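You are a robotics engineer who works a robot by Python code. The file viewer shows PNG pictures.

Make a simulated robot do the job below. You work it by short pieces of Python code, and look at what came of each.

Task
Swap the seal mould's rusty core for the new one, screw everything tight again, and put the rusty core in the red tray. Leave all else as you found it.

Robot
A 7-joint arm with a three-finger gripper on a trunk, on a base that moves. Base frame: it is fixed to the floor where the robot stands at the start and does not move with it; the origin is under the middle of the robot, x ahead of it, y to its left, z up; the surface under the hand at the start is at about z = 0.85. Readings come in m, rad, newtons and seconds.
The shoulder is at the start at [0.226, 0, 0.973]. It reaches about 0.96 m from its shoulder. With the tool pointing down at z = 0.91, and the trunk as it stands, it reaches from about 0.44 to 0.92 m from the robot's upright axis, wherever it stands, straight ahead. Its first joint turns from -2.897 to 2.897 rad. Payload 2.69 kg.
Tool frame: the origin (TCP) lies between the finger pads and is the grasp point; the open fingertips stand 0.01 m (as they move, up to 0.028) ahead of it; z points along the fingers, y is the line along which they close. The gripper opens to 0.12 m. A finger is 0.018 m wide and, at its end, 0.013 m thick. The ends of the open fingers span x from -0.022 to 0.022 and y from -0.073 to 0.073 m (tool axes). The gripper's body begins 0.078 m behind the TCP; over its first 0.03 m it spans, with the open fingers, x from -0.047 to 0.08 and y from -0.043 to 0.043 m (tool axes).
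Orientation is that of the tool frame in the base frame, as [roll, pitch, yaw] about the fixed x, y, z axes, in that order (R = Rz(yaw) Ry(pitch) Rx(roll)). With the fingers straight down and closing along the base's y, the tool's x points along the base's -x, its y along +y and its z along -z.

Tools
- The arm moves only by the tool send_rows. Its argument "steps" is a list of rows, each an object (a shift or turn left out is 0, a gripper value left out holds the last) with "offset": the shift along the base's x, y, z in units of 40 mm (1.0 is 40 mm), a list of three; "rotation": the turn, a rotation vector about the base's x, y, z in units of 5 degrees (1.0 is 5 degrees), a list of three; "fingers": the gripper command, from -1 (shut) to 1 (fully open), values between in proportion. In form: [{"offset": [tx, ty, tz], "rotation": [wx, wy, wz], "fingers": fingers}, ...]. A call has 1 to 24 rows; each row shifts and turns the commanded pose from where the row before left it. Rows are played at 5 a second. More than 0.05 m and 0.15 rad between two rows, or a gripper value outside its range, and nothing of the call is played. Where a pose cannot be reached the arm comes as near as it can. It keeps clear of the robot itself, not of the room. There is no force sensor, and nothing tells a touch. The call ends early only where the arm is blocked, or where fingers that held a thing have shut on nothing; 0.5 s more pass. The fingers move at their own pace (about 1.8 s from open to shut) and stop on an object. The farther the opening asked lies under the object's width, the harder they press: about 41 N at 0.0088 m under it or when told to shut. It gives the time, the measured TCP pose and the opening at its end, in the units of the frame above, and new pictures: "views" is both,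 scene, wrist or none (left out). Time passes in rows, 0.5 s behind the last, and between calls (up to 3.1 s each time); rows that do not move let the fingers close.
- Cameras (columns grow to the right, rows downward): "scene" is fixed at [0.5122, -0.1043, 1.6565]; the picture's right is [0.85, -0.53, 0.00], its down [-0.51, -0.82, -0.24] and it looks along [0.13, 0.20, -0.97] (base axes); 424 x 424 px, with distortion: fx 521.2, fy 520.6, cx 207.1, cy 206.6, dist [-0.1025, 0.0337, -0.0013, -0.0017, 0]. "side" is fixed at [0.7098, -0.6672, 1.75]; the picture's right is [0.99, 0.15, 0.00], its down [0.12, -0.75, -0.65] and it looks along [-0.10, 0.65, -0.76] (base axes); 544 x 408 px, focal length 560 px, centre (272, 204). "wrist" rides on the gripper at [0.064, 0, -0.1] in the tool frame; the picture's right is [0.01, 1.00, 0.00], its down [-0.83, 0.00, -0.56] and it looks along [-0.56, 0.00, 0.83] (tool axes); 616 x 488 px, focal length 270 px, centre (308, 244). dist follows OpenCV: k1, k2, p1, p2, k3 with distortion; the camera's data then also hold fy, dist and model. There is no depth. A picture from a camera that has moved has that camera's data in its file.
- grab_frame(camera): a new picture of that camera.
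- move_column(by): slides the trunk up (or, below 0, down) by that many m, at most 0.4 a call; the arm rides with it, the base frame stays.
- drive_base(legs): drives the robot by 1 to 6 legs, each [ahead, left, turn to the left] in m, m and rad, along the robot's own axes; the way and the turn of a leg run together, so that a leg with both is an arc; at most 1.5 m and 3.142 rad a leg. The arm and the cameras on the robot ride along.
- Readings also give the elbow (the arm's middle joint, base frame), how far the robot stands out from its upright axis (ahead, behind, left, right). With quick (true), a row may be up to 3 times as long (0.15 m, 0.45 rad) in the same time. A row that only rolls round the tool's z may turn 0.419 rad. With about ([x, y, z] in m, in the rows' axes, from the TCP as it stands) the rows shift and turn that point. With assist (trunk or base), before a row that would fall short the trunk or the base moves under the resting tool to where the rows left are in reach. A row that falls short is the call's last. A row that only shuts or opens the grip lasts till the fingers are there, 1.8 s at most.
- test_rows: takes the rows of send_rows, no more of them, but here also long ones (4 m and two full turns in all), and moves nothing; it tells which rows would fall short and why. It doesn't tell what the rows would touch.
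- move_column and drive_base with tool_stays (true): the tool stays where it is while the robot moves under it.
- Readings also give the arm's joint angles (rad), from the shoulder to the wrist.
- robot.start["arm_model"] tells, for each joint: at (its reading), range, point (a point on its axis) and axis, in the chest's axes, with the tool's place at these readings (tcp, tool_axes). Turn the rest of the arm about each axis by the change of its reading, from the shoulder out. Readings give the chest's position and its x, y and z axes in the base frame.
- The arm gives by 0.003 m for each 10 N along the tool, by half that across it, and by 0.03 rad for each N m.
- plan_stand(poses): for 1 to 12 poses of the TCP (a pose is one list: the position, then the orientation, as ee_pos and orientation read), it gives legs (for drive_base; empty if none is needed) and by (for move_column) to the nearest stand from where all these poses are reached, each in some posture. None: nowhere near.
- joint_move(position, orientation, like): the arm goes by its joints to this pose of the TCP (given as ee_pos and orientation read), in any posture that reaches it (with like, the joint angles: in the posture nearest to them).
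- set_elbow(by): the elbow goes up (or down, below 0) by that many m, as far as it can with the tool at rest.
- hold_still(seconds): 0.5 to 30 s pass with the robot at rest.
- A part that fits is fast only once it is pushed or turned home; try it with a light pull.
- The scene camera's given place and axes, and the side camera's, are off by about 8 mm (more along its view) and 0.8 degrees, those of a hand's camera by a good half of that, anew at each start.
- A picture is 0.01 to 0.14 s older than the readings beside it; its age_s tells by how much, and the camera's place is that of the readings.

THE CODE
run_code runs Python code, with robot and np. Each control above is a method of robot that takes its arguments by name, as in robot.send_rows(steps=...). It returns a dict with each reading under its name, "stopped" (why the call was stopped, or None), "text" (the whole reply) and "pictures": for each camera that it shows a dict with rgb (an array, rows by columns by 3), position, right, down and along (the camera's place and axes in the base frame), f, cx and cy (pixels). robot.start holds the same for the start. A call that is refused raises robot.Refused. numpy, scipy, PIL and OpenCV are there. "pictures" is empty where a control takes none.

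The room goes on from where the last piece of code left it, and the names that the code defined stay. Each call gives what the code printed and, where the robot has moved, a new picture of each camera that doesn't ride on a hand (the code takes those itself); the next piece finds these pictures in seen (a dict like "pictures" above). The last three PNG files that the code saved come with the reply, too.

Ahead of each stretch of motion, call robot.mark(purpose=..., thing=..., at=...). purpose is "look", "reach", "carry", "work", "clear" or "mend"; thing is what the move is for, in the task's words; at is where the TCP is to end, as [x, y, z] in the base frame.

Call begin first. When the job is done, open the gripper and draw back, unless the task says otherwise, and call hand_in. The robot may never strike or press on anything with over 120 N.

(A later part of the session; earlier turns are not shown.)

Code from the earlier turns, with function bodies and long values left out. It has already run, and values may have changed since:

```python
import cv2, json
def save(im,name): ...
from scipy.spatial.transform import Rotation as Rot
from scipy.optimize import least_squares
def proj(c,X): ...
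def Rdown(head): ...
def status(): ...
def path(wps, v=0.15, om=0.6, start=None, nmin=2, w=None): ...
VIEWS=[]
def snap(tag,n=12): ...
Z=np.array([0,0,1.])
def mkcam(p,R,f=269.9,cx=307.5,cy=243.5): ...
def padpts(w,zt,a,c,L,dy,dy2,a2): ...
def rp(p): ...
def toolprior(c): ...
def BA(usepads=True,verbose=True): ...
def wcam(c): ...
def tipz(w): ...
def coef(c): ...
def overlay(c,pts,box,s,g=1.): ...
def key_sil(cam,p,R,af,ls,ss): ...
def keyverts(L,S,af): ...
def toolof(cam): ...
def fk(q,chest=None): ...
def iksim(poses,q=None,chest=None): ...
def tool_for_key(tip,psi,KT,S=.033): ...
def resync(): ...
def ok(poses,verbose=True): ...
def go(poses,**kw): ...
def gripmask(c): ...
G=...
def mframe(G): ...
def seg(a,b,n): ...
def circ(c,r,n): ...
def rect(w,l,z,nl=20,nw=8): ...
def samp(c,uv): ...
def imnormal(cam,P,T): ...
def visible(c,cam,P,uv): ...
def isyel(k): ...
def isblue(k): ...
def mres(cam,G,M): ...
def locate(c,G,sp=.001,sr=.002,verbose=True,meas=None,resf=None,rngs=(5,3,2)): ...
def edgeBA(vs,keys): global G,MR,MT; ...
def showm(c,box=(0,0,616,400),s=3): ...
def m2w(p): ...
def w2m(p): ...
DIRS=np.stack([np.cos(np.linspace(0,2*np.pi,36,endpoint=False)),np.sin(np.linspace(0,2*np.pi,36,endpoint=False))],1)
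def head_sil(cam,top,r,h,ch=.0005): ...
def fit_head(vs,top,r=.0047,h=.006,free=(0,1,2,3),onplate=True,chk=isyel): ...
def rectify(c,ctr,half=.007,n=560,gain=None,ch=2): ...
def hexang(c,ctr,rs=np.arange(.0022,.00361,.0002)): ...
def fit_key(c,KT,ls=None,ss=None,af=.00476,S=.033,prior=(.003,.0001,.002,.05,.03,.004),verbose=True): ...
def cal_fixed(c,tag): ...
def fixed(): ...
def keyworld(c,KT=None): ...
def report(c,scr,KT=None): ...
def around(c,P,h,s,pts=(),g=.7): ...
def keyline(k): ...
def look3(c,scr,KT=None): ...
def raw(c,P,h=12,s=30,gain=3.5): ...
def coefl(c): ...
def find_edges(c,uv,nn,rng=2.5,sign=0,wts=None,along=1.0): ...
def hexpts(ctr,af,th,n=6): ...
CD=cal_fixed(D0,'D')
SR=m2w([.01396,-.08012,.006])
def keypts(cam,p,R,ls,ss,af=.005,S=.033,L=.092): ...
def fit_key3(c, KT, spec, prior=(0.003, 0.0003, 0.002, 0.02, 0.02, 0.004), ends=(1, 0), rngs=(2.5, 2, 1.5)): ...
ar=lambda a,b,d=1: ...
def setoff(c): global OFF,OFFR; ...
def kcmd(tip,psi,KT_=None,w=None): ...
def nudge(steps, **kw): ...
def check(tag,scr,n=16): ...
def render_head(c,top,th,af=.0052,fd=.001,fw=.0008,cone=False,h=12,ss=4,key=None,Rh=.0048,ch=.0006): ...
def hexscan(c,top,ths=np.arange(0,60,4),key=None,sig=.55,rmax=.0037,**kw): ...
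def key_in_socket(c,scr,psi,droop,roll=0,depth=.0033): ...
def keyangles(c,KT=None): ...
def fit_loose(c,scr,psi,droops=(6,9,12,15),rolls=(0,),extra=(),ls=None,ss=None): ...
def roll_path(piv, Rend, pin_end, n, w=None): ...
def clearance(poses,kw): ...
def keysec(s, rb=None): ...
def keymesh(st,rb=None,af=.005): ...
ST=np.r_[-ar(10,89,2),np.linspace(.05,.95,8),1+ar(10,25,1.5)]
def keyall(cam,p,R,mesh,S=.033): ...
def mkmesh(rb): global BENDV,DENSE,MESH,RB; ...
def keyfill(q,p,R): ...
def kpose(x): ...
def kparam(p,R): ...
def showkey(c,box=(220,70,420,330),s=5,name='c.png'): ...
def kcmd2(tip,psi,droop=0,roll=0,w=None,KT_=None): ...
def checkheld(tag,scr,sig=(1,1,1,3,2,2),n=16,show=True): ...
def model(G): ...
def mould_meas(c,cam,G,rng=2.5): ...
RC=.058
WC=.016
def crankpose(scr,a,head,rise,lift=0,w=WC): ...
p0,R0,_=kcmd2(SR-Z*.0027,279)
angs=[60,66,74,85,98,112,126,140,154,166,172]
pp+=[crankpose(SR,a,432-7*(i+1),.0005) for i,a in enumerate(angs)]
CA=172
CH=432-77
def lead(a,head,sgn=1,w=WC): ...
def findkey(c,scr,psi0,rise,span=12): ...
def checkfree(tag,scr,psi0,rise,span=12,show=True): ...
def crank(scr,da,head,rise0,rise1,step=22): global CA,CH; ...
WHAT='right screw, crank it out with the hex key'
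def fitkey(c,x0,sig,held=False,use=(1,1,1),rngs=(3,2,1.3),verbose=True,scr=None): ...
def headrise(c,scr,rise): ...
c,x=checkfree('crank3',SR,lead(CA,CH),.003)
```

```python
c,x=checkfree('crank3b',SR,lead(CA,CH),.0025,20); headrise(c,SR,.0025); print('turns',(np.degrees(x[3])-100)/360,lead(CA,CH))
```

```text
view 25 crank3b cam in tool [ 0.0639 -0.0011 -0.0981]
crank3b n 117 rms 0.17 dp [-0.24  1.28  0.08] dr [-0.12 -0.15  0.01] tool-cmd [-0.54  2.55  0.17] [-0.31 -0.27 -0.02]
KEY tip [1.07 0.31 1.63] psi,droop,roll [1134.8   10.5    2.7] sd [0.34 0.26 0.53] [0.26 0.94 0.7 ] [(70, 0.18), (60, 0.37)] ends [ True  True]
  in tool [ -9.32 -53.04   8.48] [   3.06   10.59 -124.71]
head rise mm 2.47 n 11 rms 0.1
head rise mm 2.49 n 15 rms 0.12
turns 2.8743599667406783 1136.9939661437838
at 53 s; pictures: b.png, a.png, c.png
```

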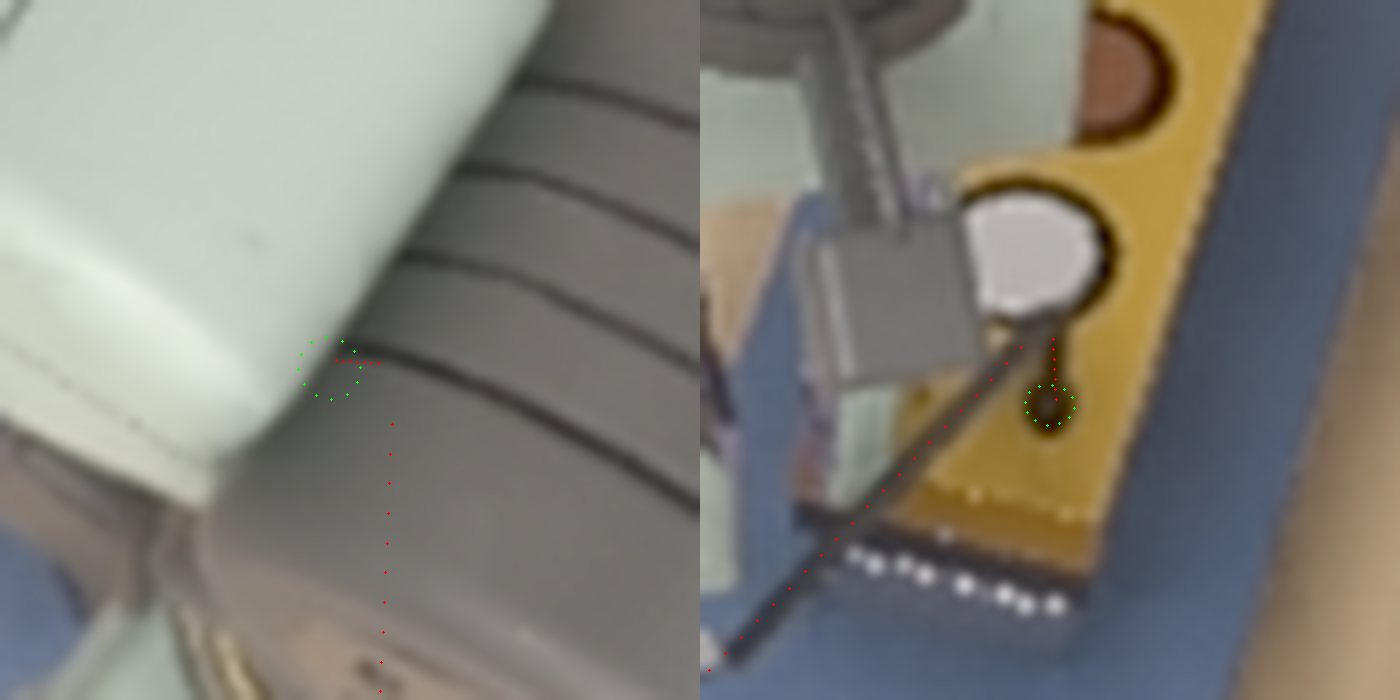

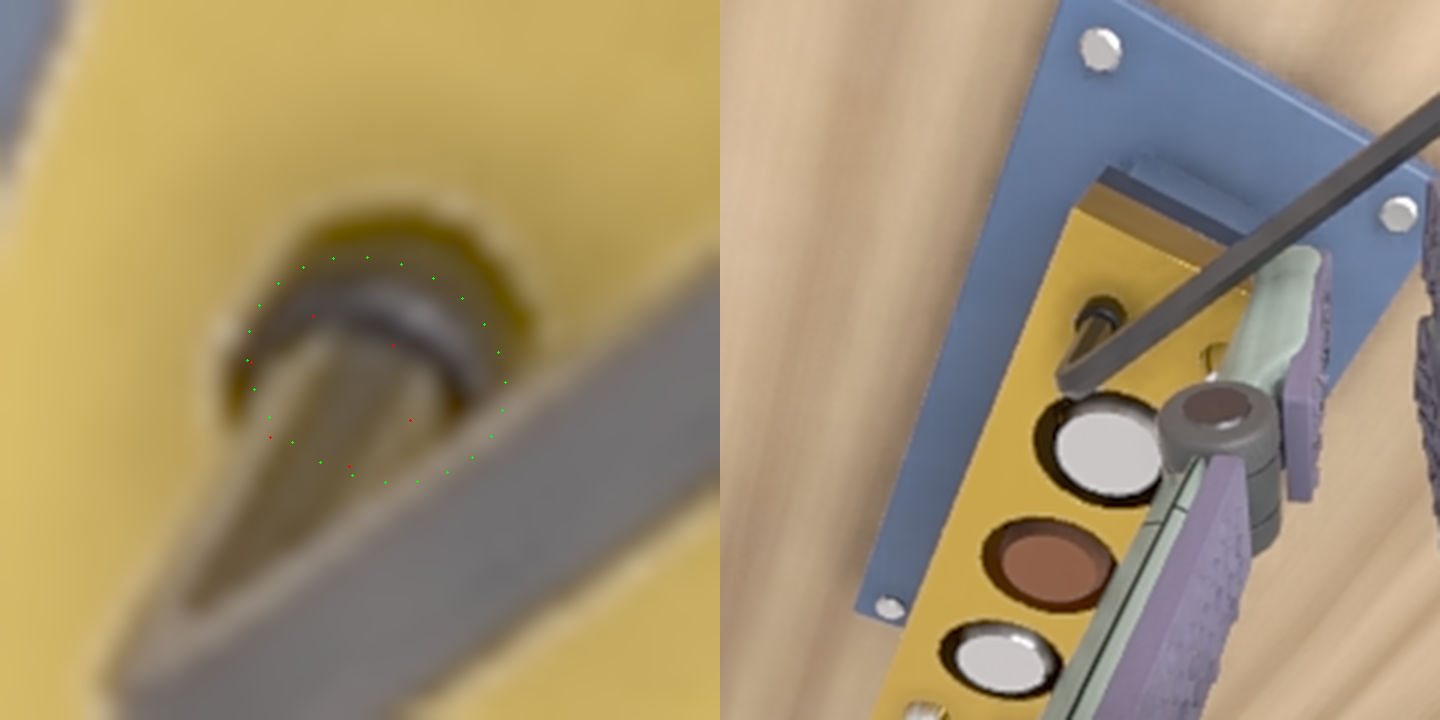

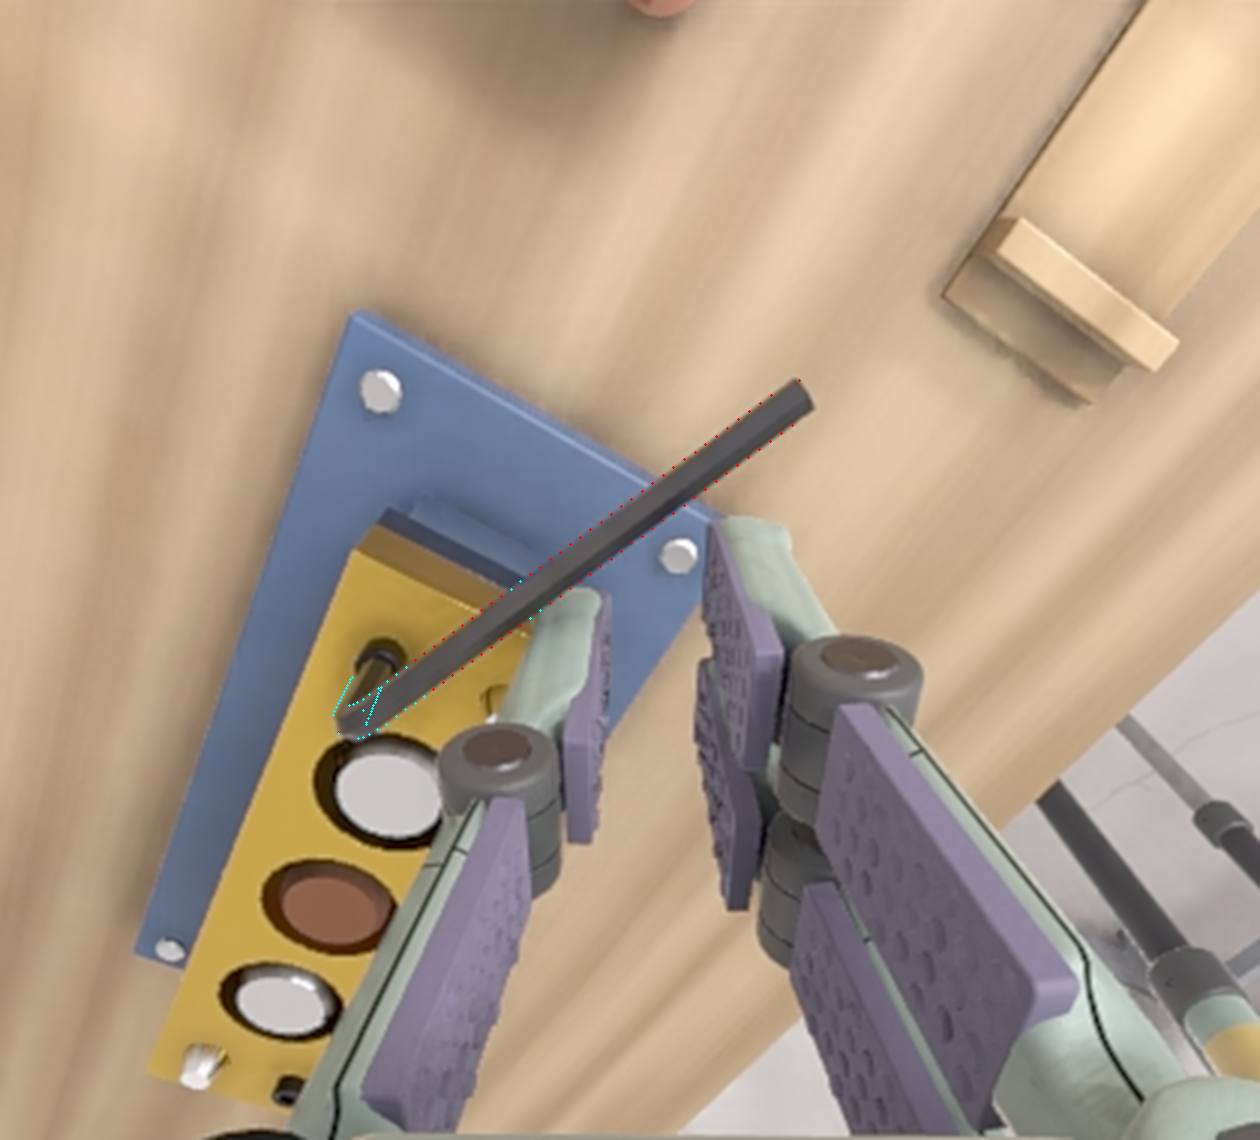

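```python
x0=np.r_[SR+Z*(.0026-.0032),x[3],np.radians([7,3])]
ims=[]
for use,sig in (((1,0,0),(.2,.2,.3,5,5,5)),((0,0,1),(.2,.2,.3,5,5,5)),((1,0,0),(.2,.2,3,5,5,5)),((1,0,1),(.2,.2,3,5,5,5))):
    xx=fitkey(c,np.r_[x0[:3],x[3:]] if use[0] else x0,sig,use=use,scr=SR,rngs=(6,4,3,2,1.3))
    b=c['fixed'][1]
    ims.append(np.vstack([overlay(c,[(keyall(c['cam'],*kpose(xx),MESH)[0],(255,0,0))],(200,110,380,260),2),overlay(b,[(keyall(b['cam'],*kpose(xx),MESH)[0],(255,0,0))],(275,240,335,290),6)]))
save(cv2.resize(np.hstack(ims),None,fx=1.2,fy=1.2),'a.png')
q=c['fixed'][1]; M=mould_meas(q,CD,G,1.5); print(mres(CD,G,M).std(),[q['age_s'] for q in (c,)+tuple(c['fixed'])])
save(overlay(c,[(keyall(c['cam'],*kpose(xx),MESH)[0],(255,0,0))],(200,200,260,260),14),'b.png')
```

```text
KEY tip [-0.04 -0.07  0.31] psi,droop,roll [1135.7    7.     3.2] sd [0.2  0.17 0.32] [0.16 0.57 0.39] [(70, 0.18)] ends [ True  True]
  in tool [-10.21 -53.76   9.5 ] [   3.59    7.06 -125.69]
KEY tip [ 0.05  0.03 -0.56] psi,droop,roll [1138.4    4.     1.2] sd [0.2 0.2 0.3] [1.62 4.15 0.57] [(52, 0.18)] ends [False False]
  in tool [-12.1  -54.68  10.16] [   1.63    4.14 -128.39]
KEY tip [0.01 0.02 0.58] psi,droop,roll [1135.6    7.4    3.3] sd [0.2  0.17 0.29] [0.16 0.56 0.37] [(68, 0.17)] ends [ True  True]
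  in tool [-10.08 -53.69   9.26] [   3.73    7.46 -125.58]
KEY tip [1.09 0.33 1.75] psi,droop,roll [1134.7   10.7    2.7] sd [0.37 0.26 0.54] [0.27 0.97 0.73] [(70, 0.18), (56, 0.37)] ends [ True  True]
  in tool [ -9.25 -53.     8.38] [   3.11   10.76 -124.66]
0.21742785573369028 [0.032, 0.065, 0.104]
at 53 s; pictures: a.png, b.png
```

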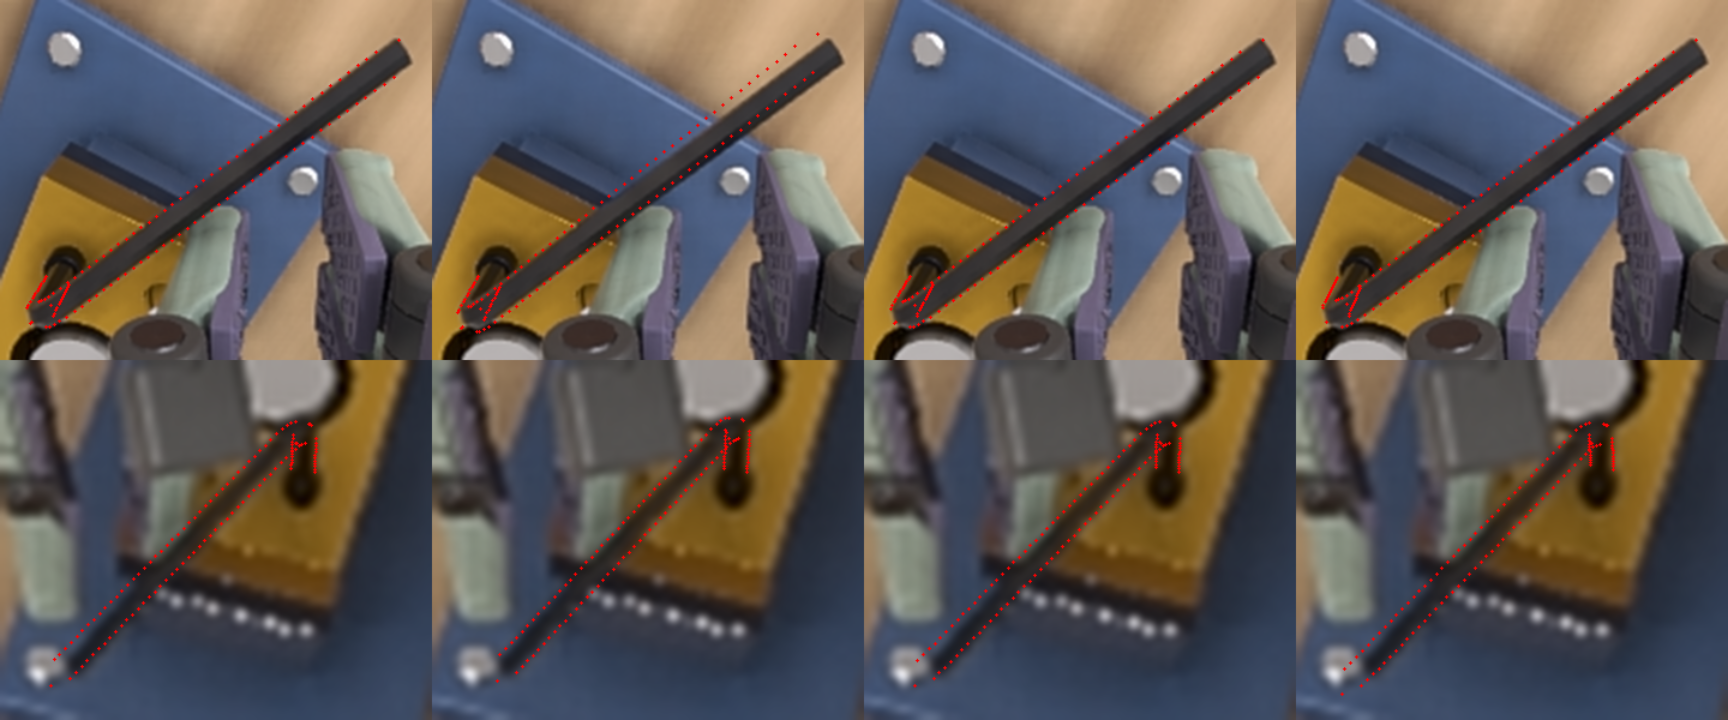

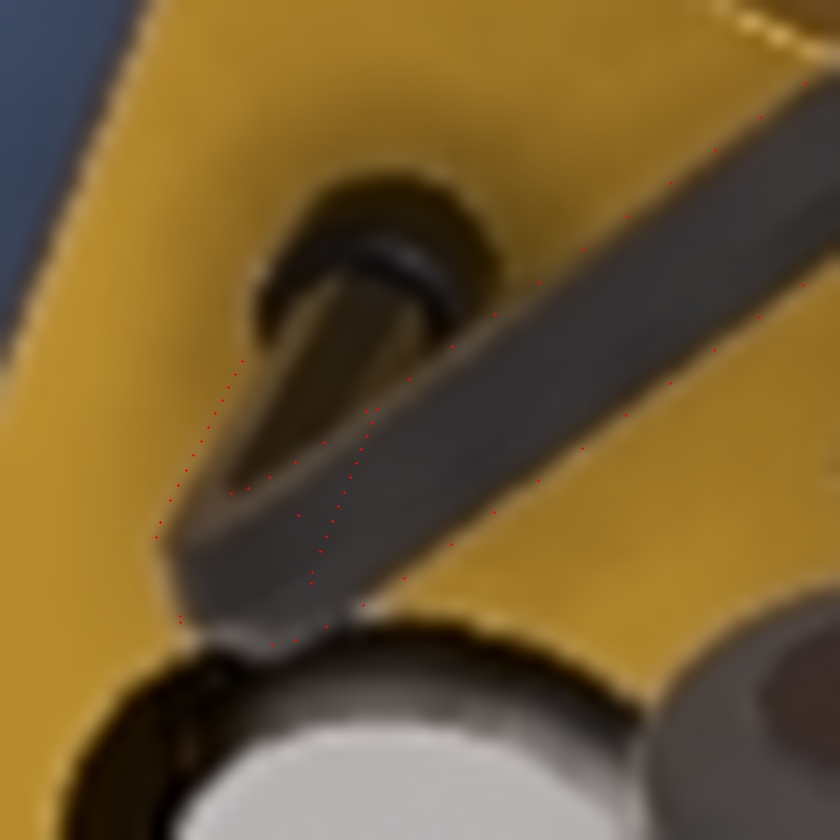

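```python
crank(SR,215,285,.003,.0032)
c,x=checkfree('crank4',SR,lead(CA,CH),.003,25); headrise(c,SR,.003); print('turns',(np.degrees(x[3])-100)/360,lead(CA,CH))
```

```text
t 55.1 pos [0.721, -0.0272, 0.964] dp mm [-0.3  0.5 -2. ] dR deg [-0.02 -0.16 -0.11] w 0.0159 q [-0.829, 1.918, 1.299, 1.634, 1.199, 1.803, 0.415] chest [0.1264, -0.001, 0.9729]
view 26 crank4 cam in tool [ 0.0623 -0.0007 -0.1009]
crank4 n 131 rms 0.23 dp [-0.11  1.36  1.08] dr [-0.09 -0.2   0.1 ] tool-cmd [-0.69  2.26 -0.17] [-0.09 -0.33 -0.03]
KEY tip [-0.37  0.56  0.36] psi,droop,roll [1354.3    6.9    4.9] sd [0.22 0.11 0.22] [0.09 0.33 0.43] [(29, 0.33), (44, 0.29), (72, 0.16)] ends [False  True]
  in tool [43.2  35.26  9.24] [ 4.62  6.83 10.65]
head rise mm 2.9 n 23 rms 0.25
head rise mm 2.61 n 19 rms 0.17
turns 3.4841127748822625 1356.218144720895
at 55 s; pictures: scene, side, b.png, a.png, c.png
```

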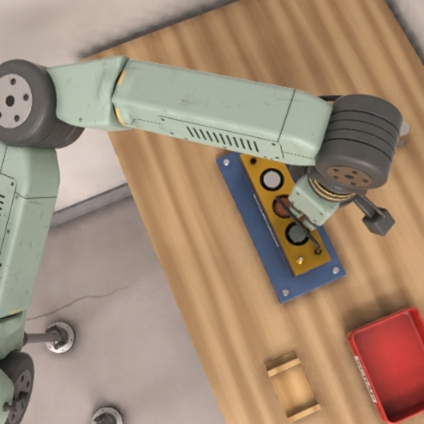

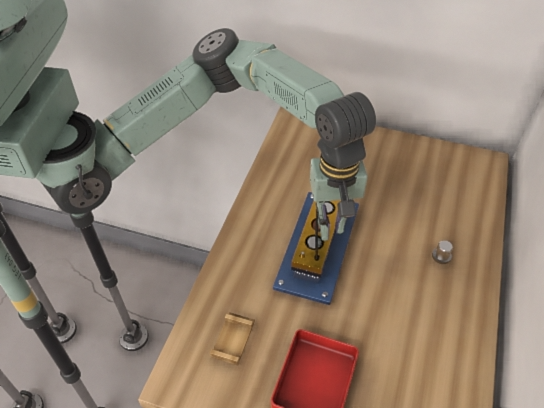

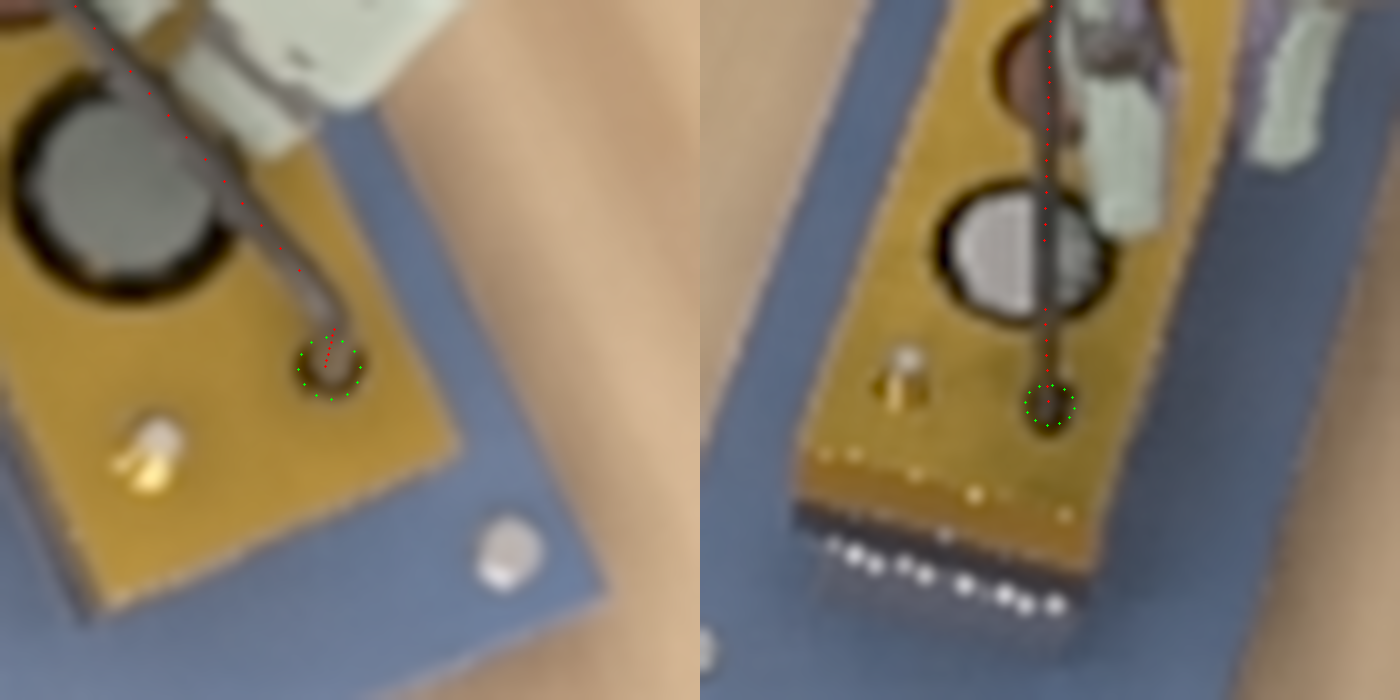

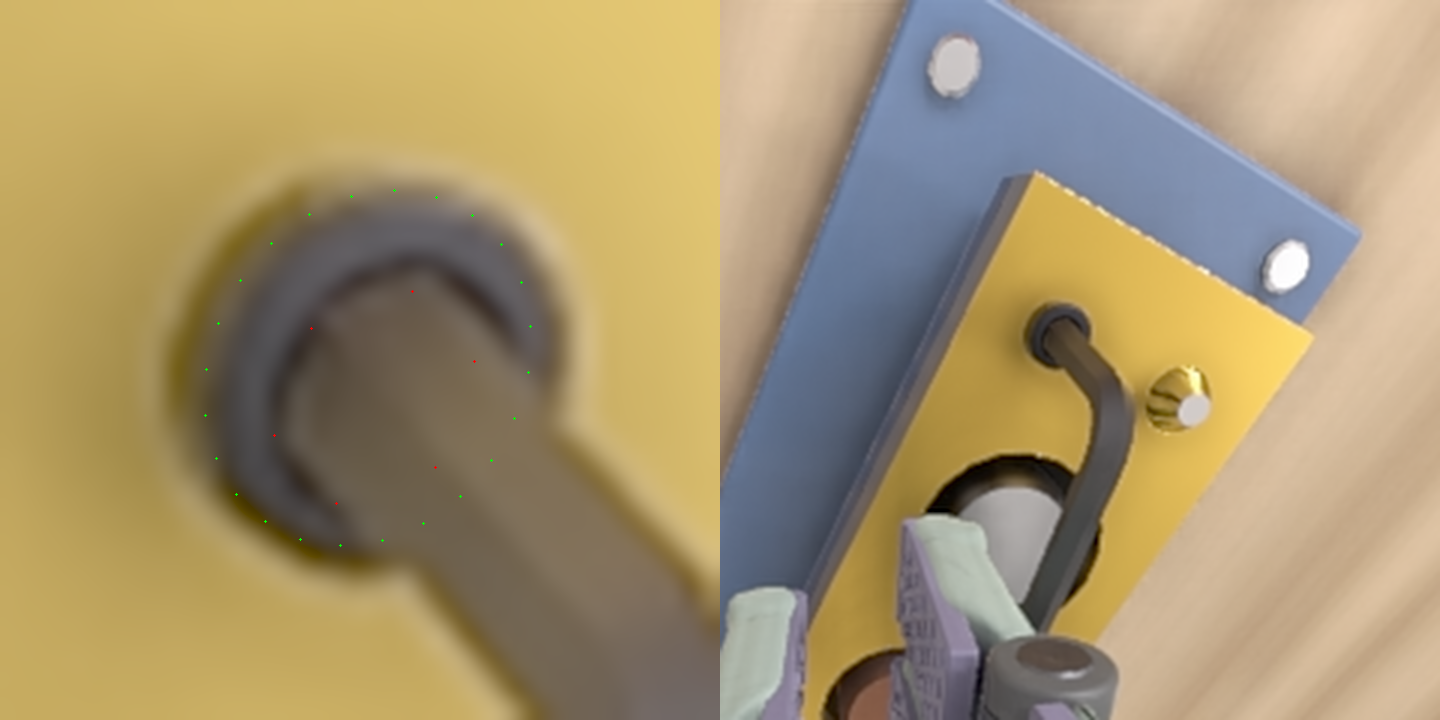

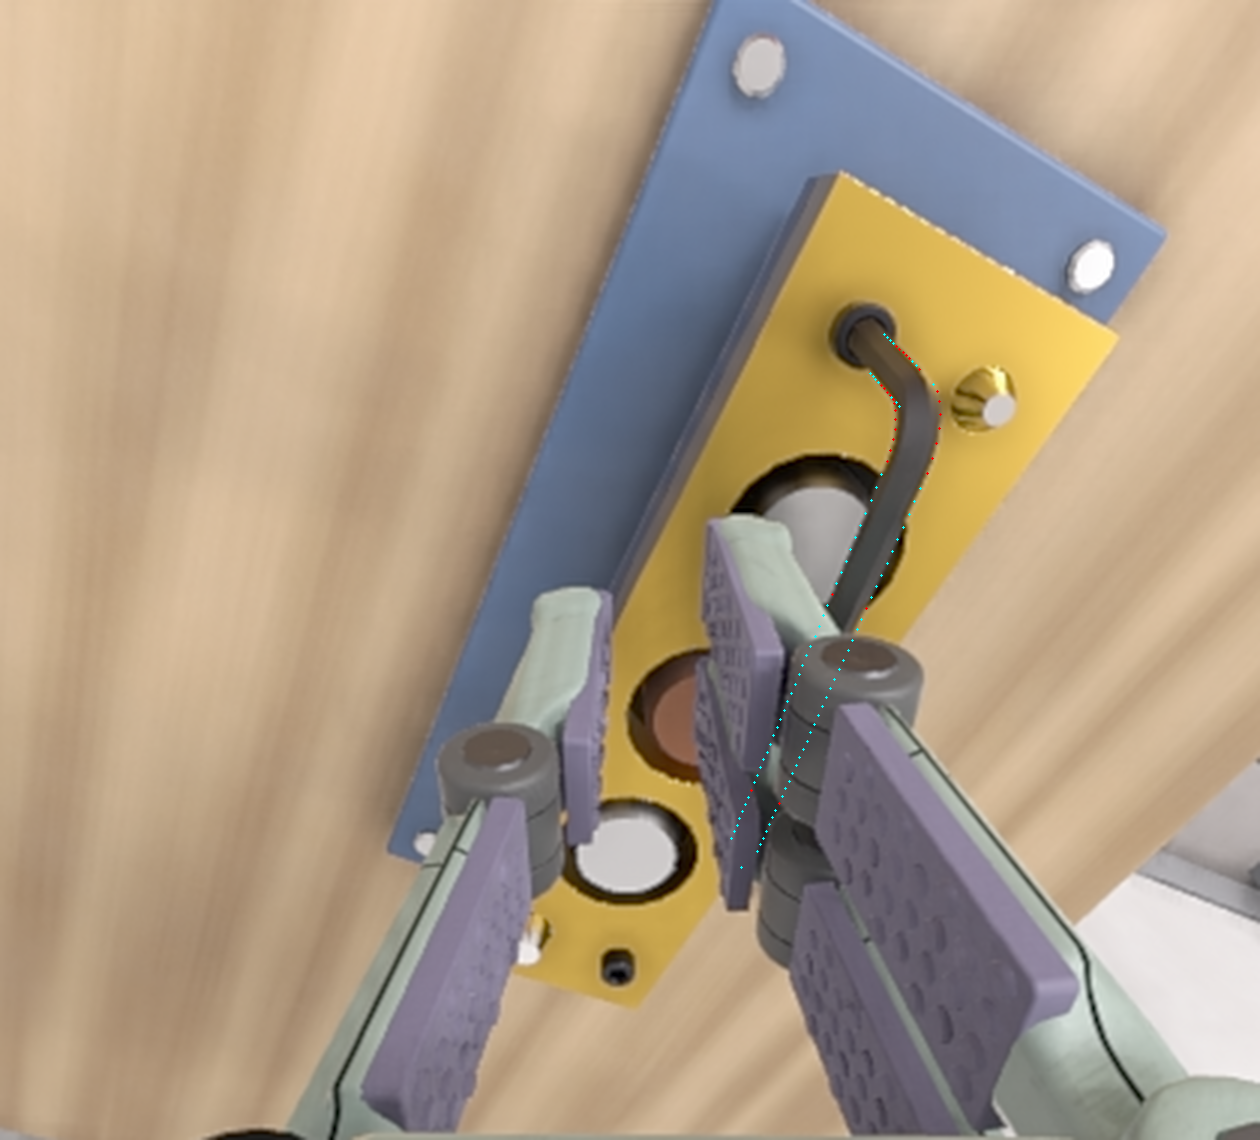

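```python
prev=c
crank(SR,360,285,.0032,.0042)
c,x=checkfree('crank5',SR,lead(CA,CH),.004,25); headrise(c,SR,.004); print('turns',(np.degrees(x[3])-100)/360,lead(CA,CH))
def compare(cs,scr,name='a.png'):
    save(np.vstack([np.hstack([around(q,scr,24,10,[(proj(q['cam'],circ(scr,.0044,24)[0]),(0,255,0))],.6) for q in cs]),np.hstack([around(q['fixed'][1],scr+Z*.01,16,15,[(proj(CD,circ(scr,.0044,24)[0]),(0,255,0))],.6) for q in cs])]),name)
compare([prev,c],SR)
```

```text
t 59.0 pos [0.7215, -0.0274, 0.9671] dp mm [0.2 0.3 0.1] dR deg [-0.   -0.21 -0.  ] w 0.0159 q [-0.831, 1.939, 1.314, 1.628, 1.182, 1.785, 0.422] chest [0.1263, -0.0009, 0.9729]
view 27 crank5 cam in tool [ 0.0636 -0.001  -0.0989]
crank5 n 131 rms 0.26 dp [-0.34  1.41  0.14] dr [ 0.02 -0.33  0.08] tool-cmd [ 0.01  1.49 -0.04] [-0.   -0.56 -0.03]
KEY tip [-0.34  0.49  1.82] psi,droop,roll [1713.6    7.1    5. ] sd [0.22 0.1  0.24] [0.09 0.27 0.42] [(33, 0.34), (38, 0.28), (66, 0.18)] ends [False  True]
  in tool [42.23 35.69  8.75] [ 4.4   7.08 11.29]
head rise mm 4.23 n 23 rms 0.24
head rise mm 3.64 n 17 rms 0.23
turns 4.48223993057668 1716.218144720895
at 59 s; pictures: scene, side, b.png, c.png, a.png
```

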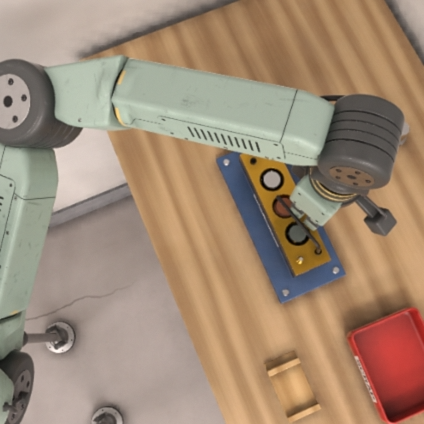

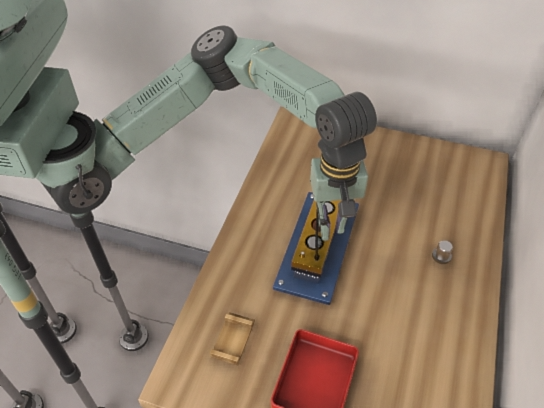

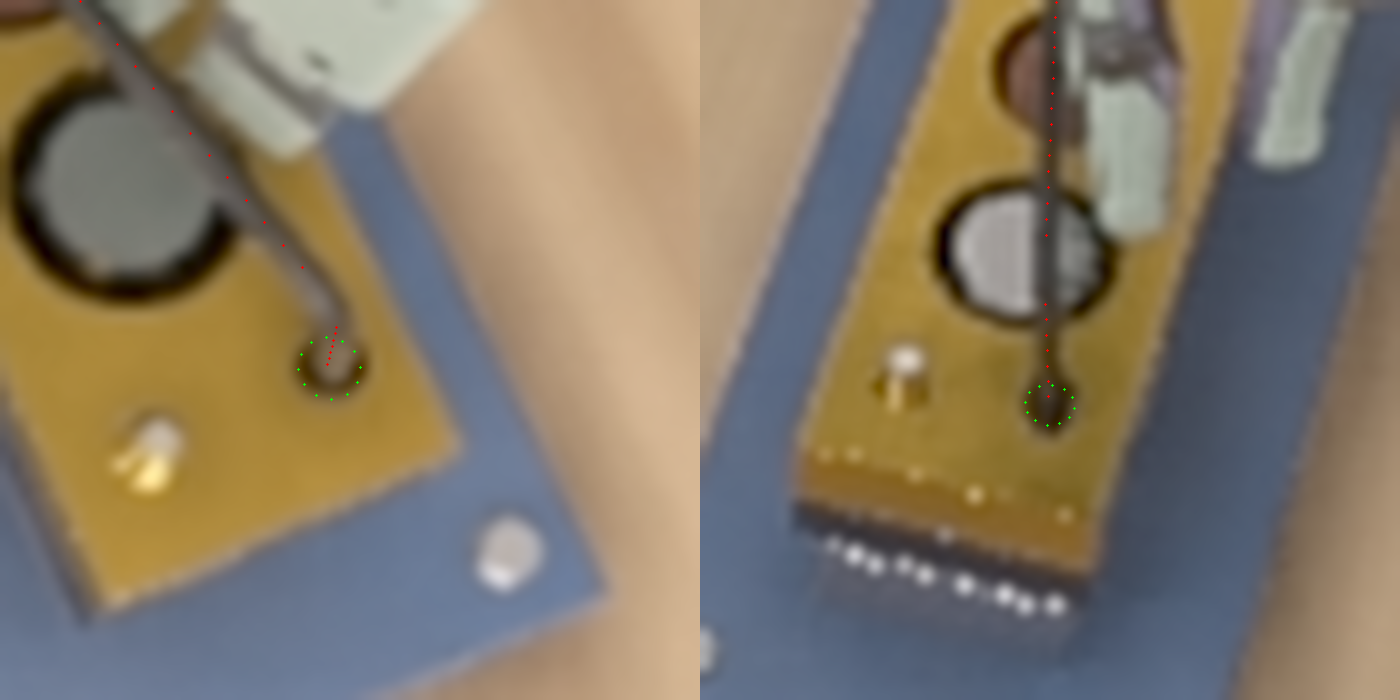

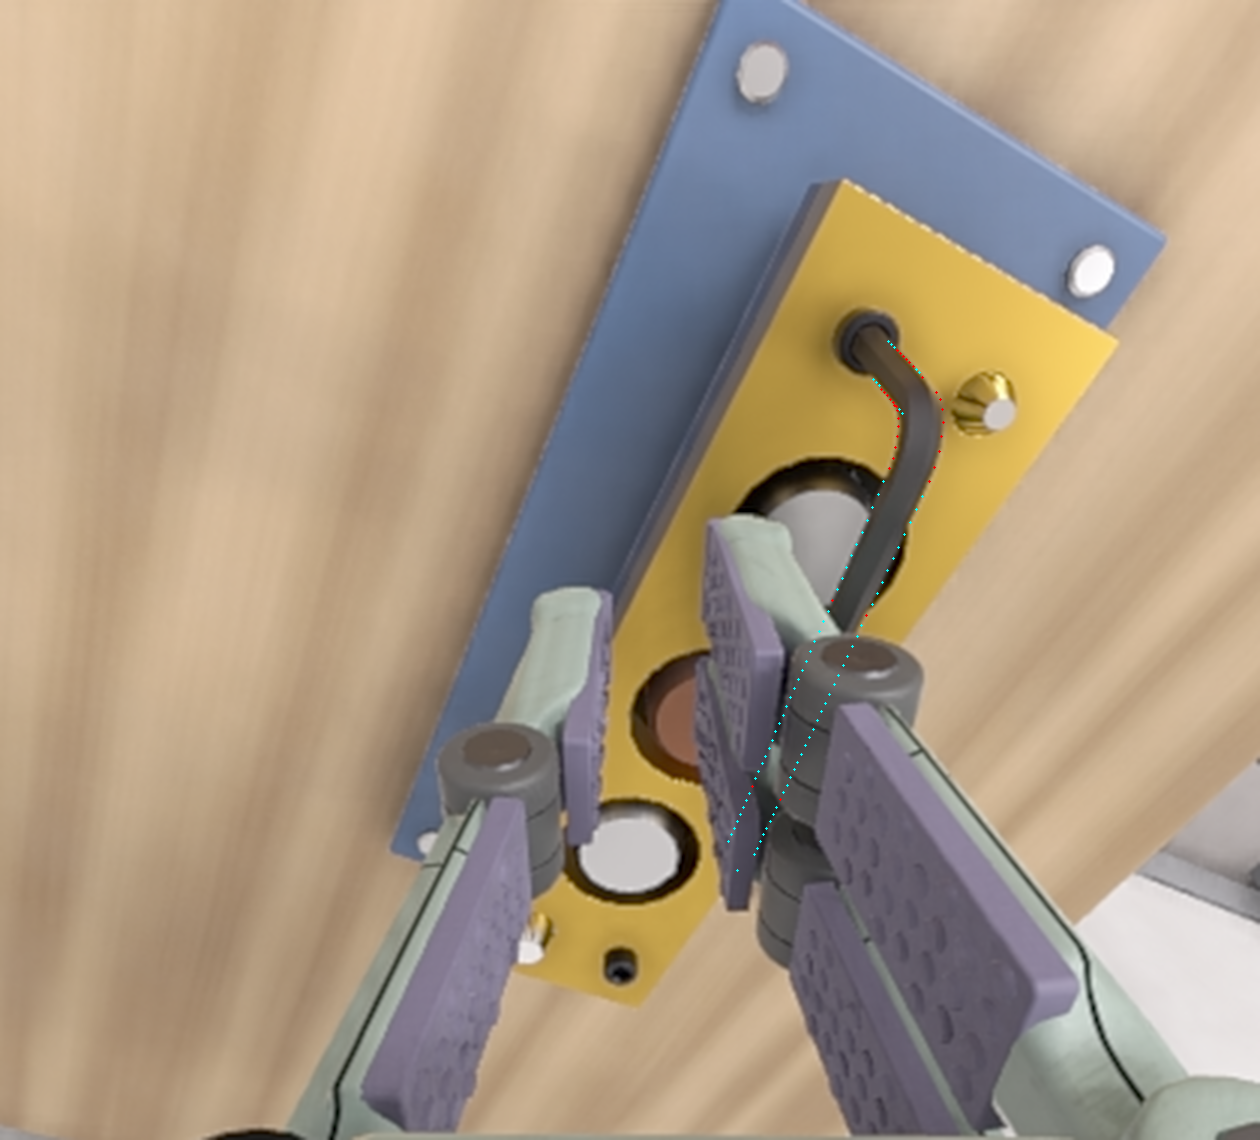

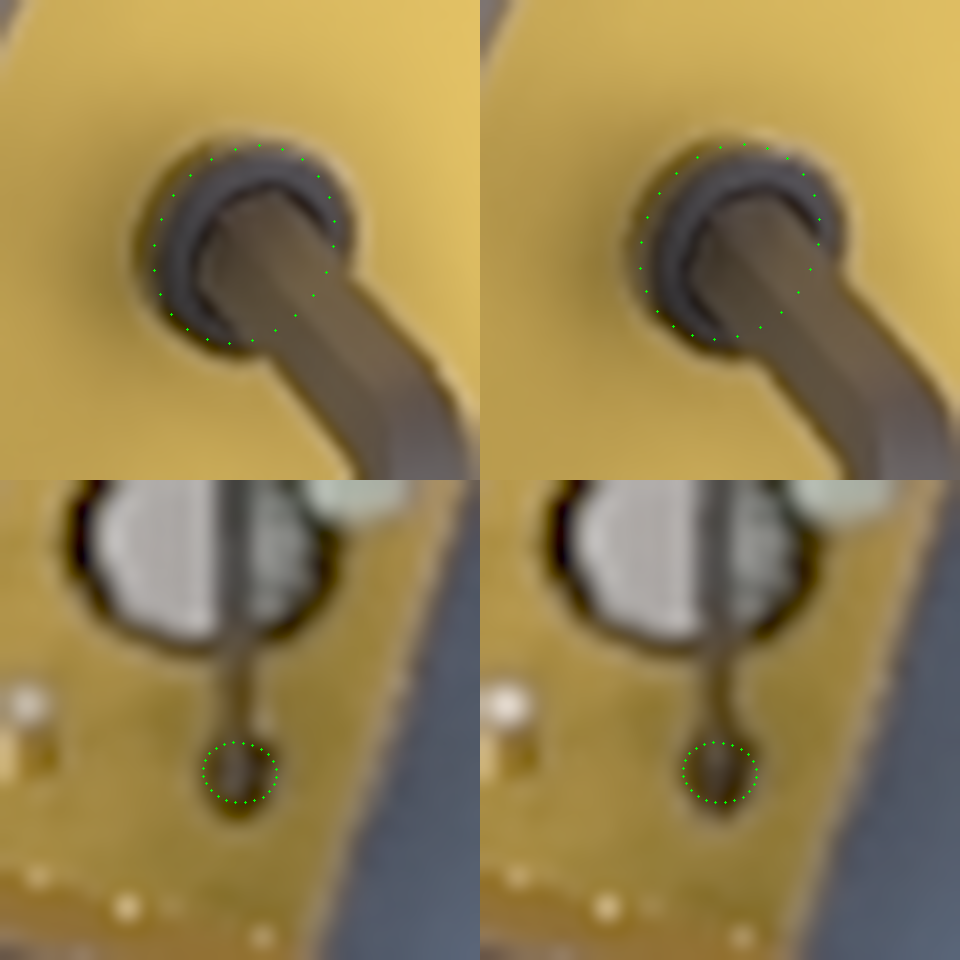

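```python
import io,contextlib
def quiet(f,*a,**k):
    b=io.StringIO()
    with contextlib.redirect_stdout(b): r=f(*a,**k)
    return r,b.getvalue()
def rises(c,scr,rise):
    _,t=quiet(headrise,c,scr,rise); return [float(l.split()[3]) for l in t.splitlines() if l.startswith('head')]
rise=.0045; zprev=x[2]; hprev=np.array([4.23,3.64]); hist=[c]
for i in range(4):
    quiet(crank,SR,360,285,rise,rise+.001); rise+=.001
    (c,x),t=quiet(checkfree,'crank',SR,lead(CA,CH),rise,25,False); h=np.array(rises(c,SR,rise)); hist.append(c)
    print('turns %.2f'%((np.degrees(x[3])-100)/360),'lead diff %.1f'%(np.degrees(x[3])-lead(CA,CH)),[l for l in t.splitlines() if l.startswith('KEY')][0],h)
    if x[2]-zprev<.0005 or (h-hprev).mean()<.5 or np.degrees(x[4])>9 or x[2]-zprev>.002: break
    zprev=x[2]; hprev=h
compare(hist[-2:],SR)
```

```text
turns 5.49 lead diff 1.2 KEY tip [-0.34  1.62  2.19] psi,droop,roll [2077.4    9.2    1.1] sd [0.19 0.1  0.3 ] [0.1  0.31 0.38] [(20, 0.23), (50, 0.23), (16, 0.46)] ends [False False] [5.07 4.05]
at 63 s; pictures: scene, side, a.png
```

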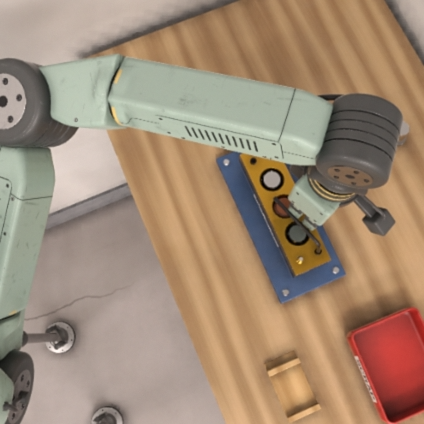

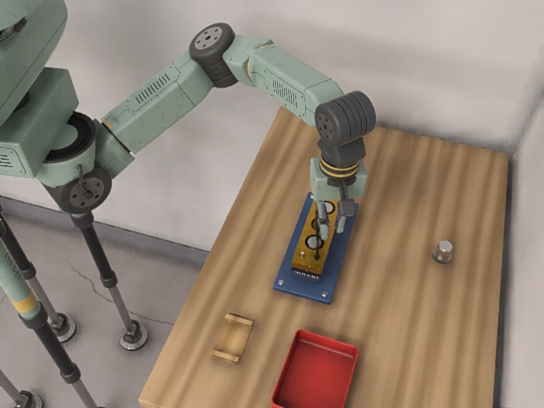

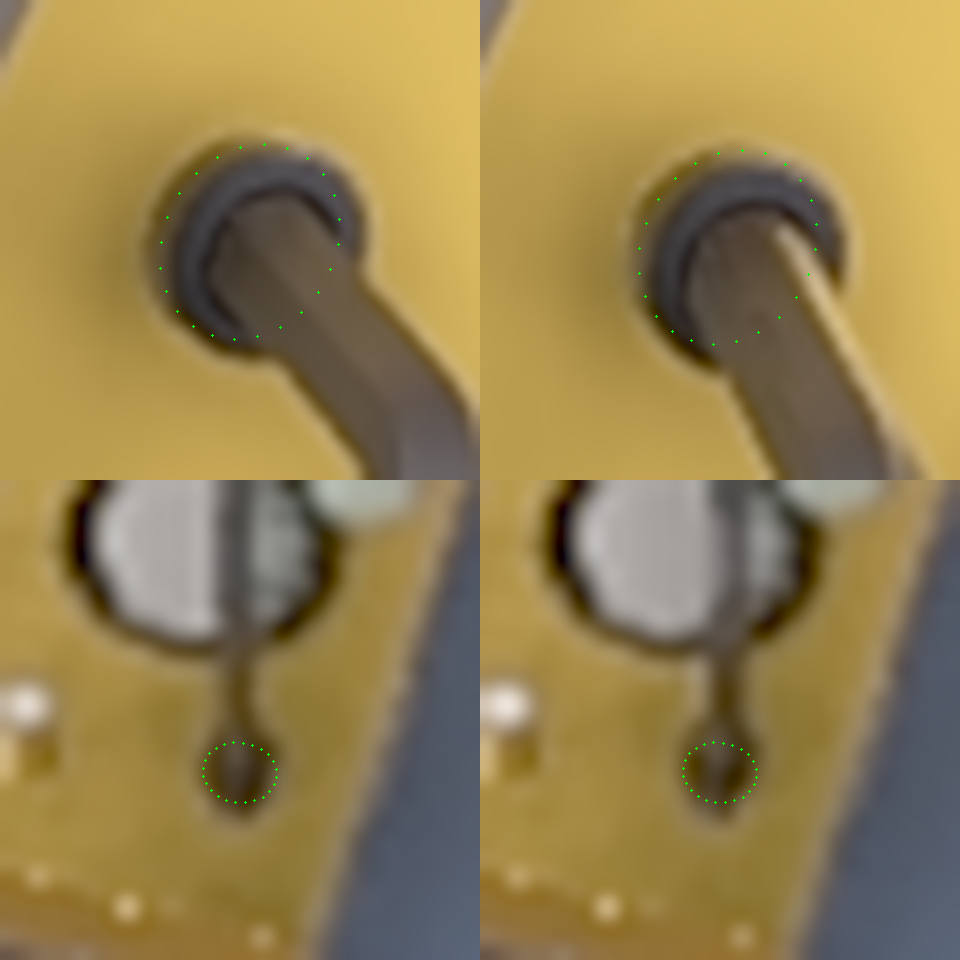

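```python
def headfit(c,scr,rise,which=(0,1,2)):
    pics=[q for i,q in enumerate((c,)+tuple(c['fixed'])) if i in which]; x=np.array([0,0,rise])
    def sil(cam,x):
        top=scr+x; P=np.vstack([circ(top,.0043,60)[0],circ(top-Z*.0005,.00478,60)[0],circ(top-Z*.006,.00478,60)[0],circ(scr-Z*.006,.0031,60)[0]]); q=proj(cam,P); i=(q@DIRS.T).argmax(0); return q[i],i<180
    for rng in(3,2,1.3):
        E=[]
        for q in pics:
            P,own=sil(q['cam'],x); Q,g=find_edges(q,P,DIRS,rng if q is c else 1.3,1,along=.3)
            g=own&(g>6)&isyel(samp(q,Q+DIRS*2))&visible(q,q['cam'],np.tile(scr,(36,1)),Q)
            if c.get('kx') is not None:
                m=cv2.dilate(keyfill(q,*kpose(c['kx'])),np.ones((11,11),np.uint8)); t=((P+.5)*4).astype(int); g&=m[np.clip(t[:,1],0,m.shape[0]-1),np.clip(t[:,0],0,m.shape[1]-1)]==0
            E.append((Q,g))
        s=least_squares(lambda x:np.r_[np.concatenate([((sil(q['cam'],x)[0]-Q)*DIRS).sum(1)[g] for q,(Q,g) in zip(pics,E)])/.25,x[:2]/.002,(x[2]-rise)/.003],x,x_scale=.001,loss='soft_l1'); x=s.x
    print('head',np.round(x*1e3,2),'sd',np.round(np.sqrt(np.diag(np.linalg.inv(s.jac.T@s.jac)))*1e3,2),[int(g.sum()) for Q,g in E]); return x
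for q,r in((prev,.0035),(hist[0],.0045)): headfit(q,SR,r)
c,x=checkfree('crank6',SR+[0,.0006,0],lead(CA,CH),.005,25,False); headfit(c,SR,.005); print(lead(CA,CH))
compare([hist[0],c],SR)
```

```text
head [0.27 0.06 3.93] sd [0.08 0.04 0.33] [23, 13, 9]
head [0.26 0.02 5.14] sd [0.08 0.04 0.34] [23, 13, 6]
view 29 crank6 cam in tool [ 0.0645  0.0008 -0.0988]
crank6 n 134 rms 0.2 dp [-0.7   1.19  0.35] dr [-0.08 -0.13  0.13] tool-cmd [-1.24  1.71 -0.28] [-0.11 -0.26 -0.  ]
KEY tip [-0.27  0.99  1.95] psi,droop,roll [2077.5    8.9    1.1] sd [0.24 0.26 0.29] [0.3  0.79 0.53] [(18, 0.27), (54, 0.23), (10, 0.31)] ends [False False]
  in tool [41.09 32.16  9.95] [0.9  8.77 7.48]
head [0.1  0.23 5.54] sd [0.08 0.05 0.29] [23, 18, 5]
2076.218144720895
at 63 s; pictures: a.png
```

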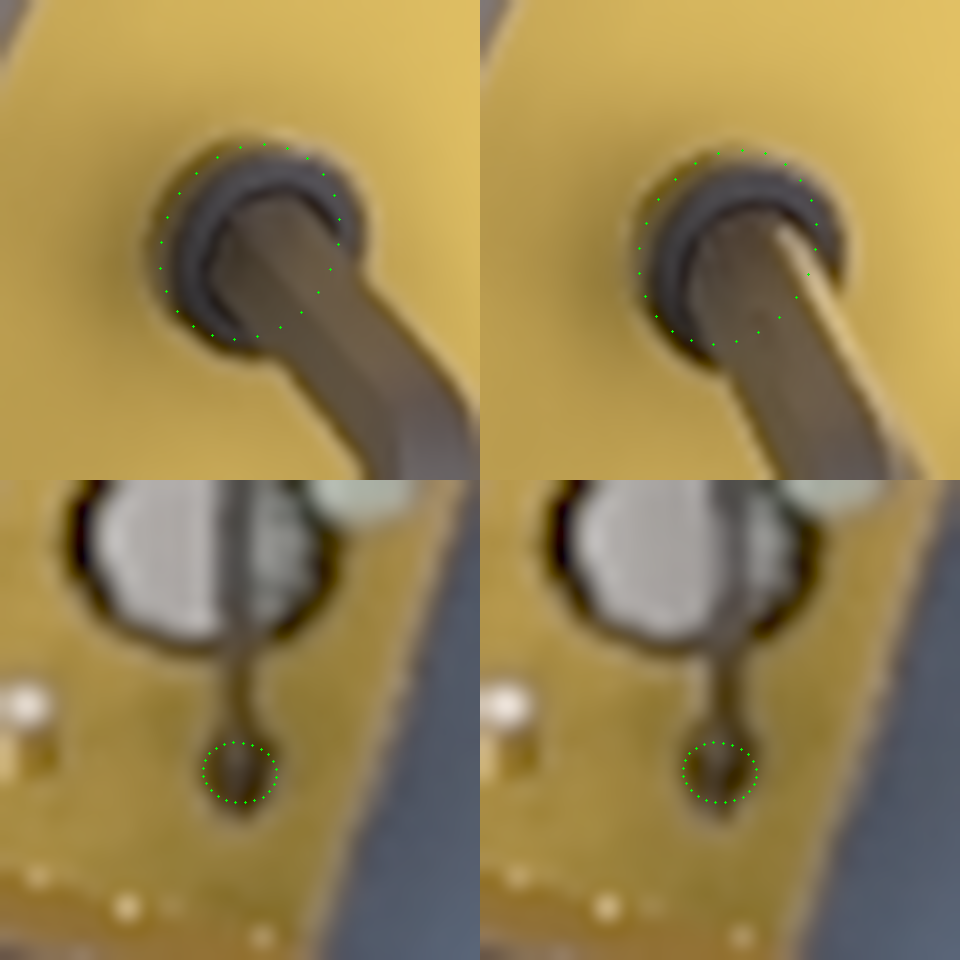

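```python
pv=c
quiet(crank,SR,360,285,.0053,.0053)
c,x=checkfree('crank7',SR+[0,.0003,0],lead(CA,CH),.0055,25,False); headfit(c,SR,.0055); print(lead(CA,CH),rises(c,SR,.005))
compare([pv,c],SR)
```

```text
view 30 crank7 cam in tool [ 0.064  -0.001  -0.0982]
crank7 n 131 rms 0.23 dp [-0.15  1.19  0.13] dr [-0.01 -0.22  0.03] tool-cmd [-0.13  1.14  0.49] [-0.06 -0.4  -0.02]
KEY tip [-0.25  1.07  1.98] psi,droop,roll [2435.7   11.     1.8] sd [0.18 0.13 0.32] [0.15 0.42 0.4 ] [(20, 0.29), (66, 0.31), (32, 0.37)] ends [False False]
  in tool [39.27 33.15 10.6 ] [ 1.37 10.92  9.19]
head [0.21 0.27 5.91] sd [0.08 0.05 0.3 ] [24, 15, 3]
2436.218144720895 [5.04, 4.1]
at 67 s; pictures: scene, side, a.png
```

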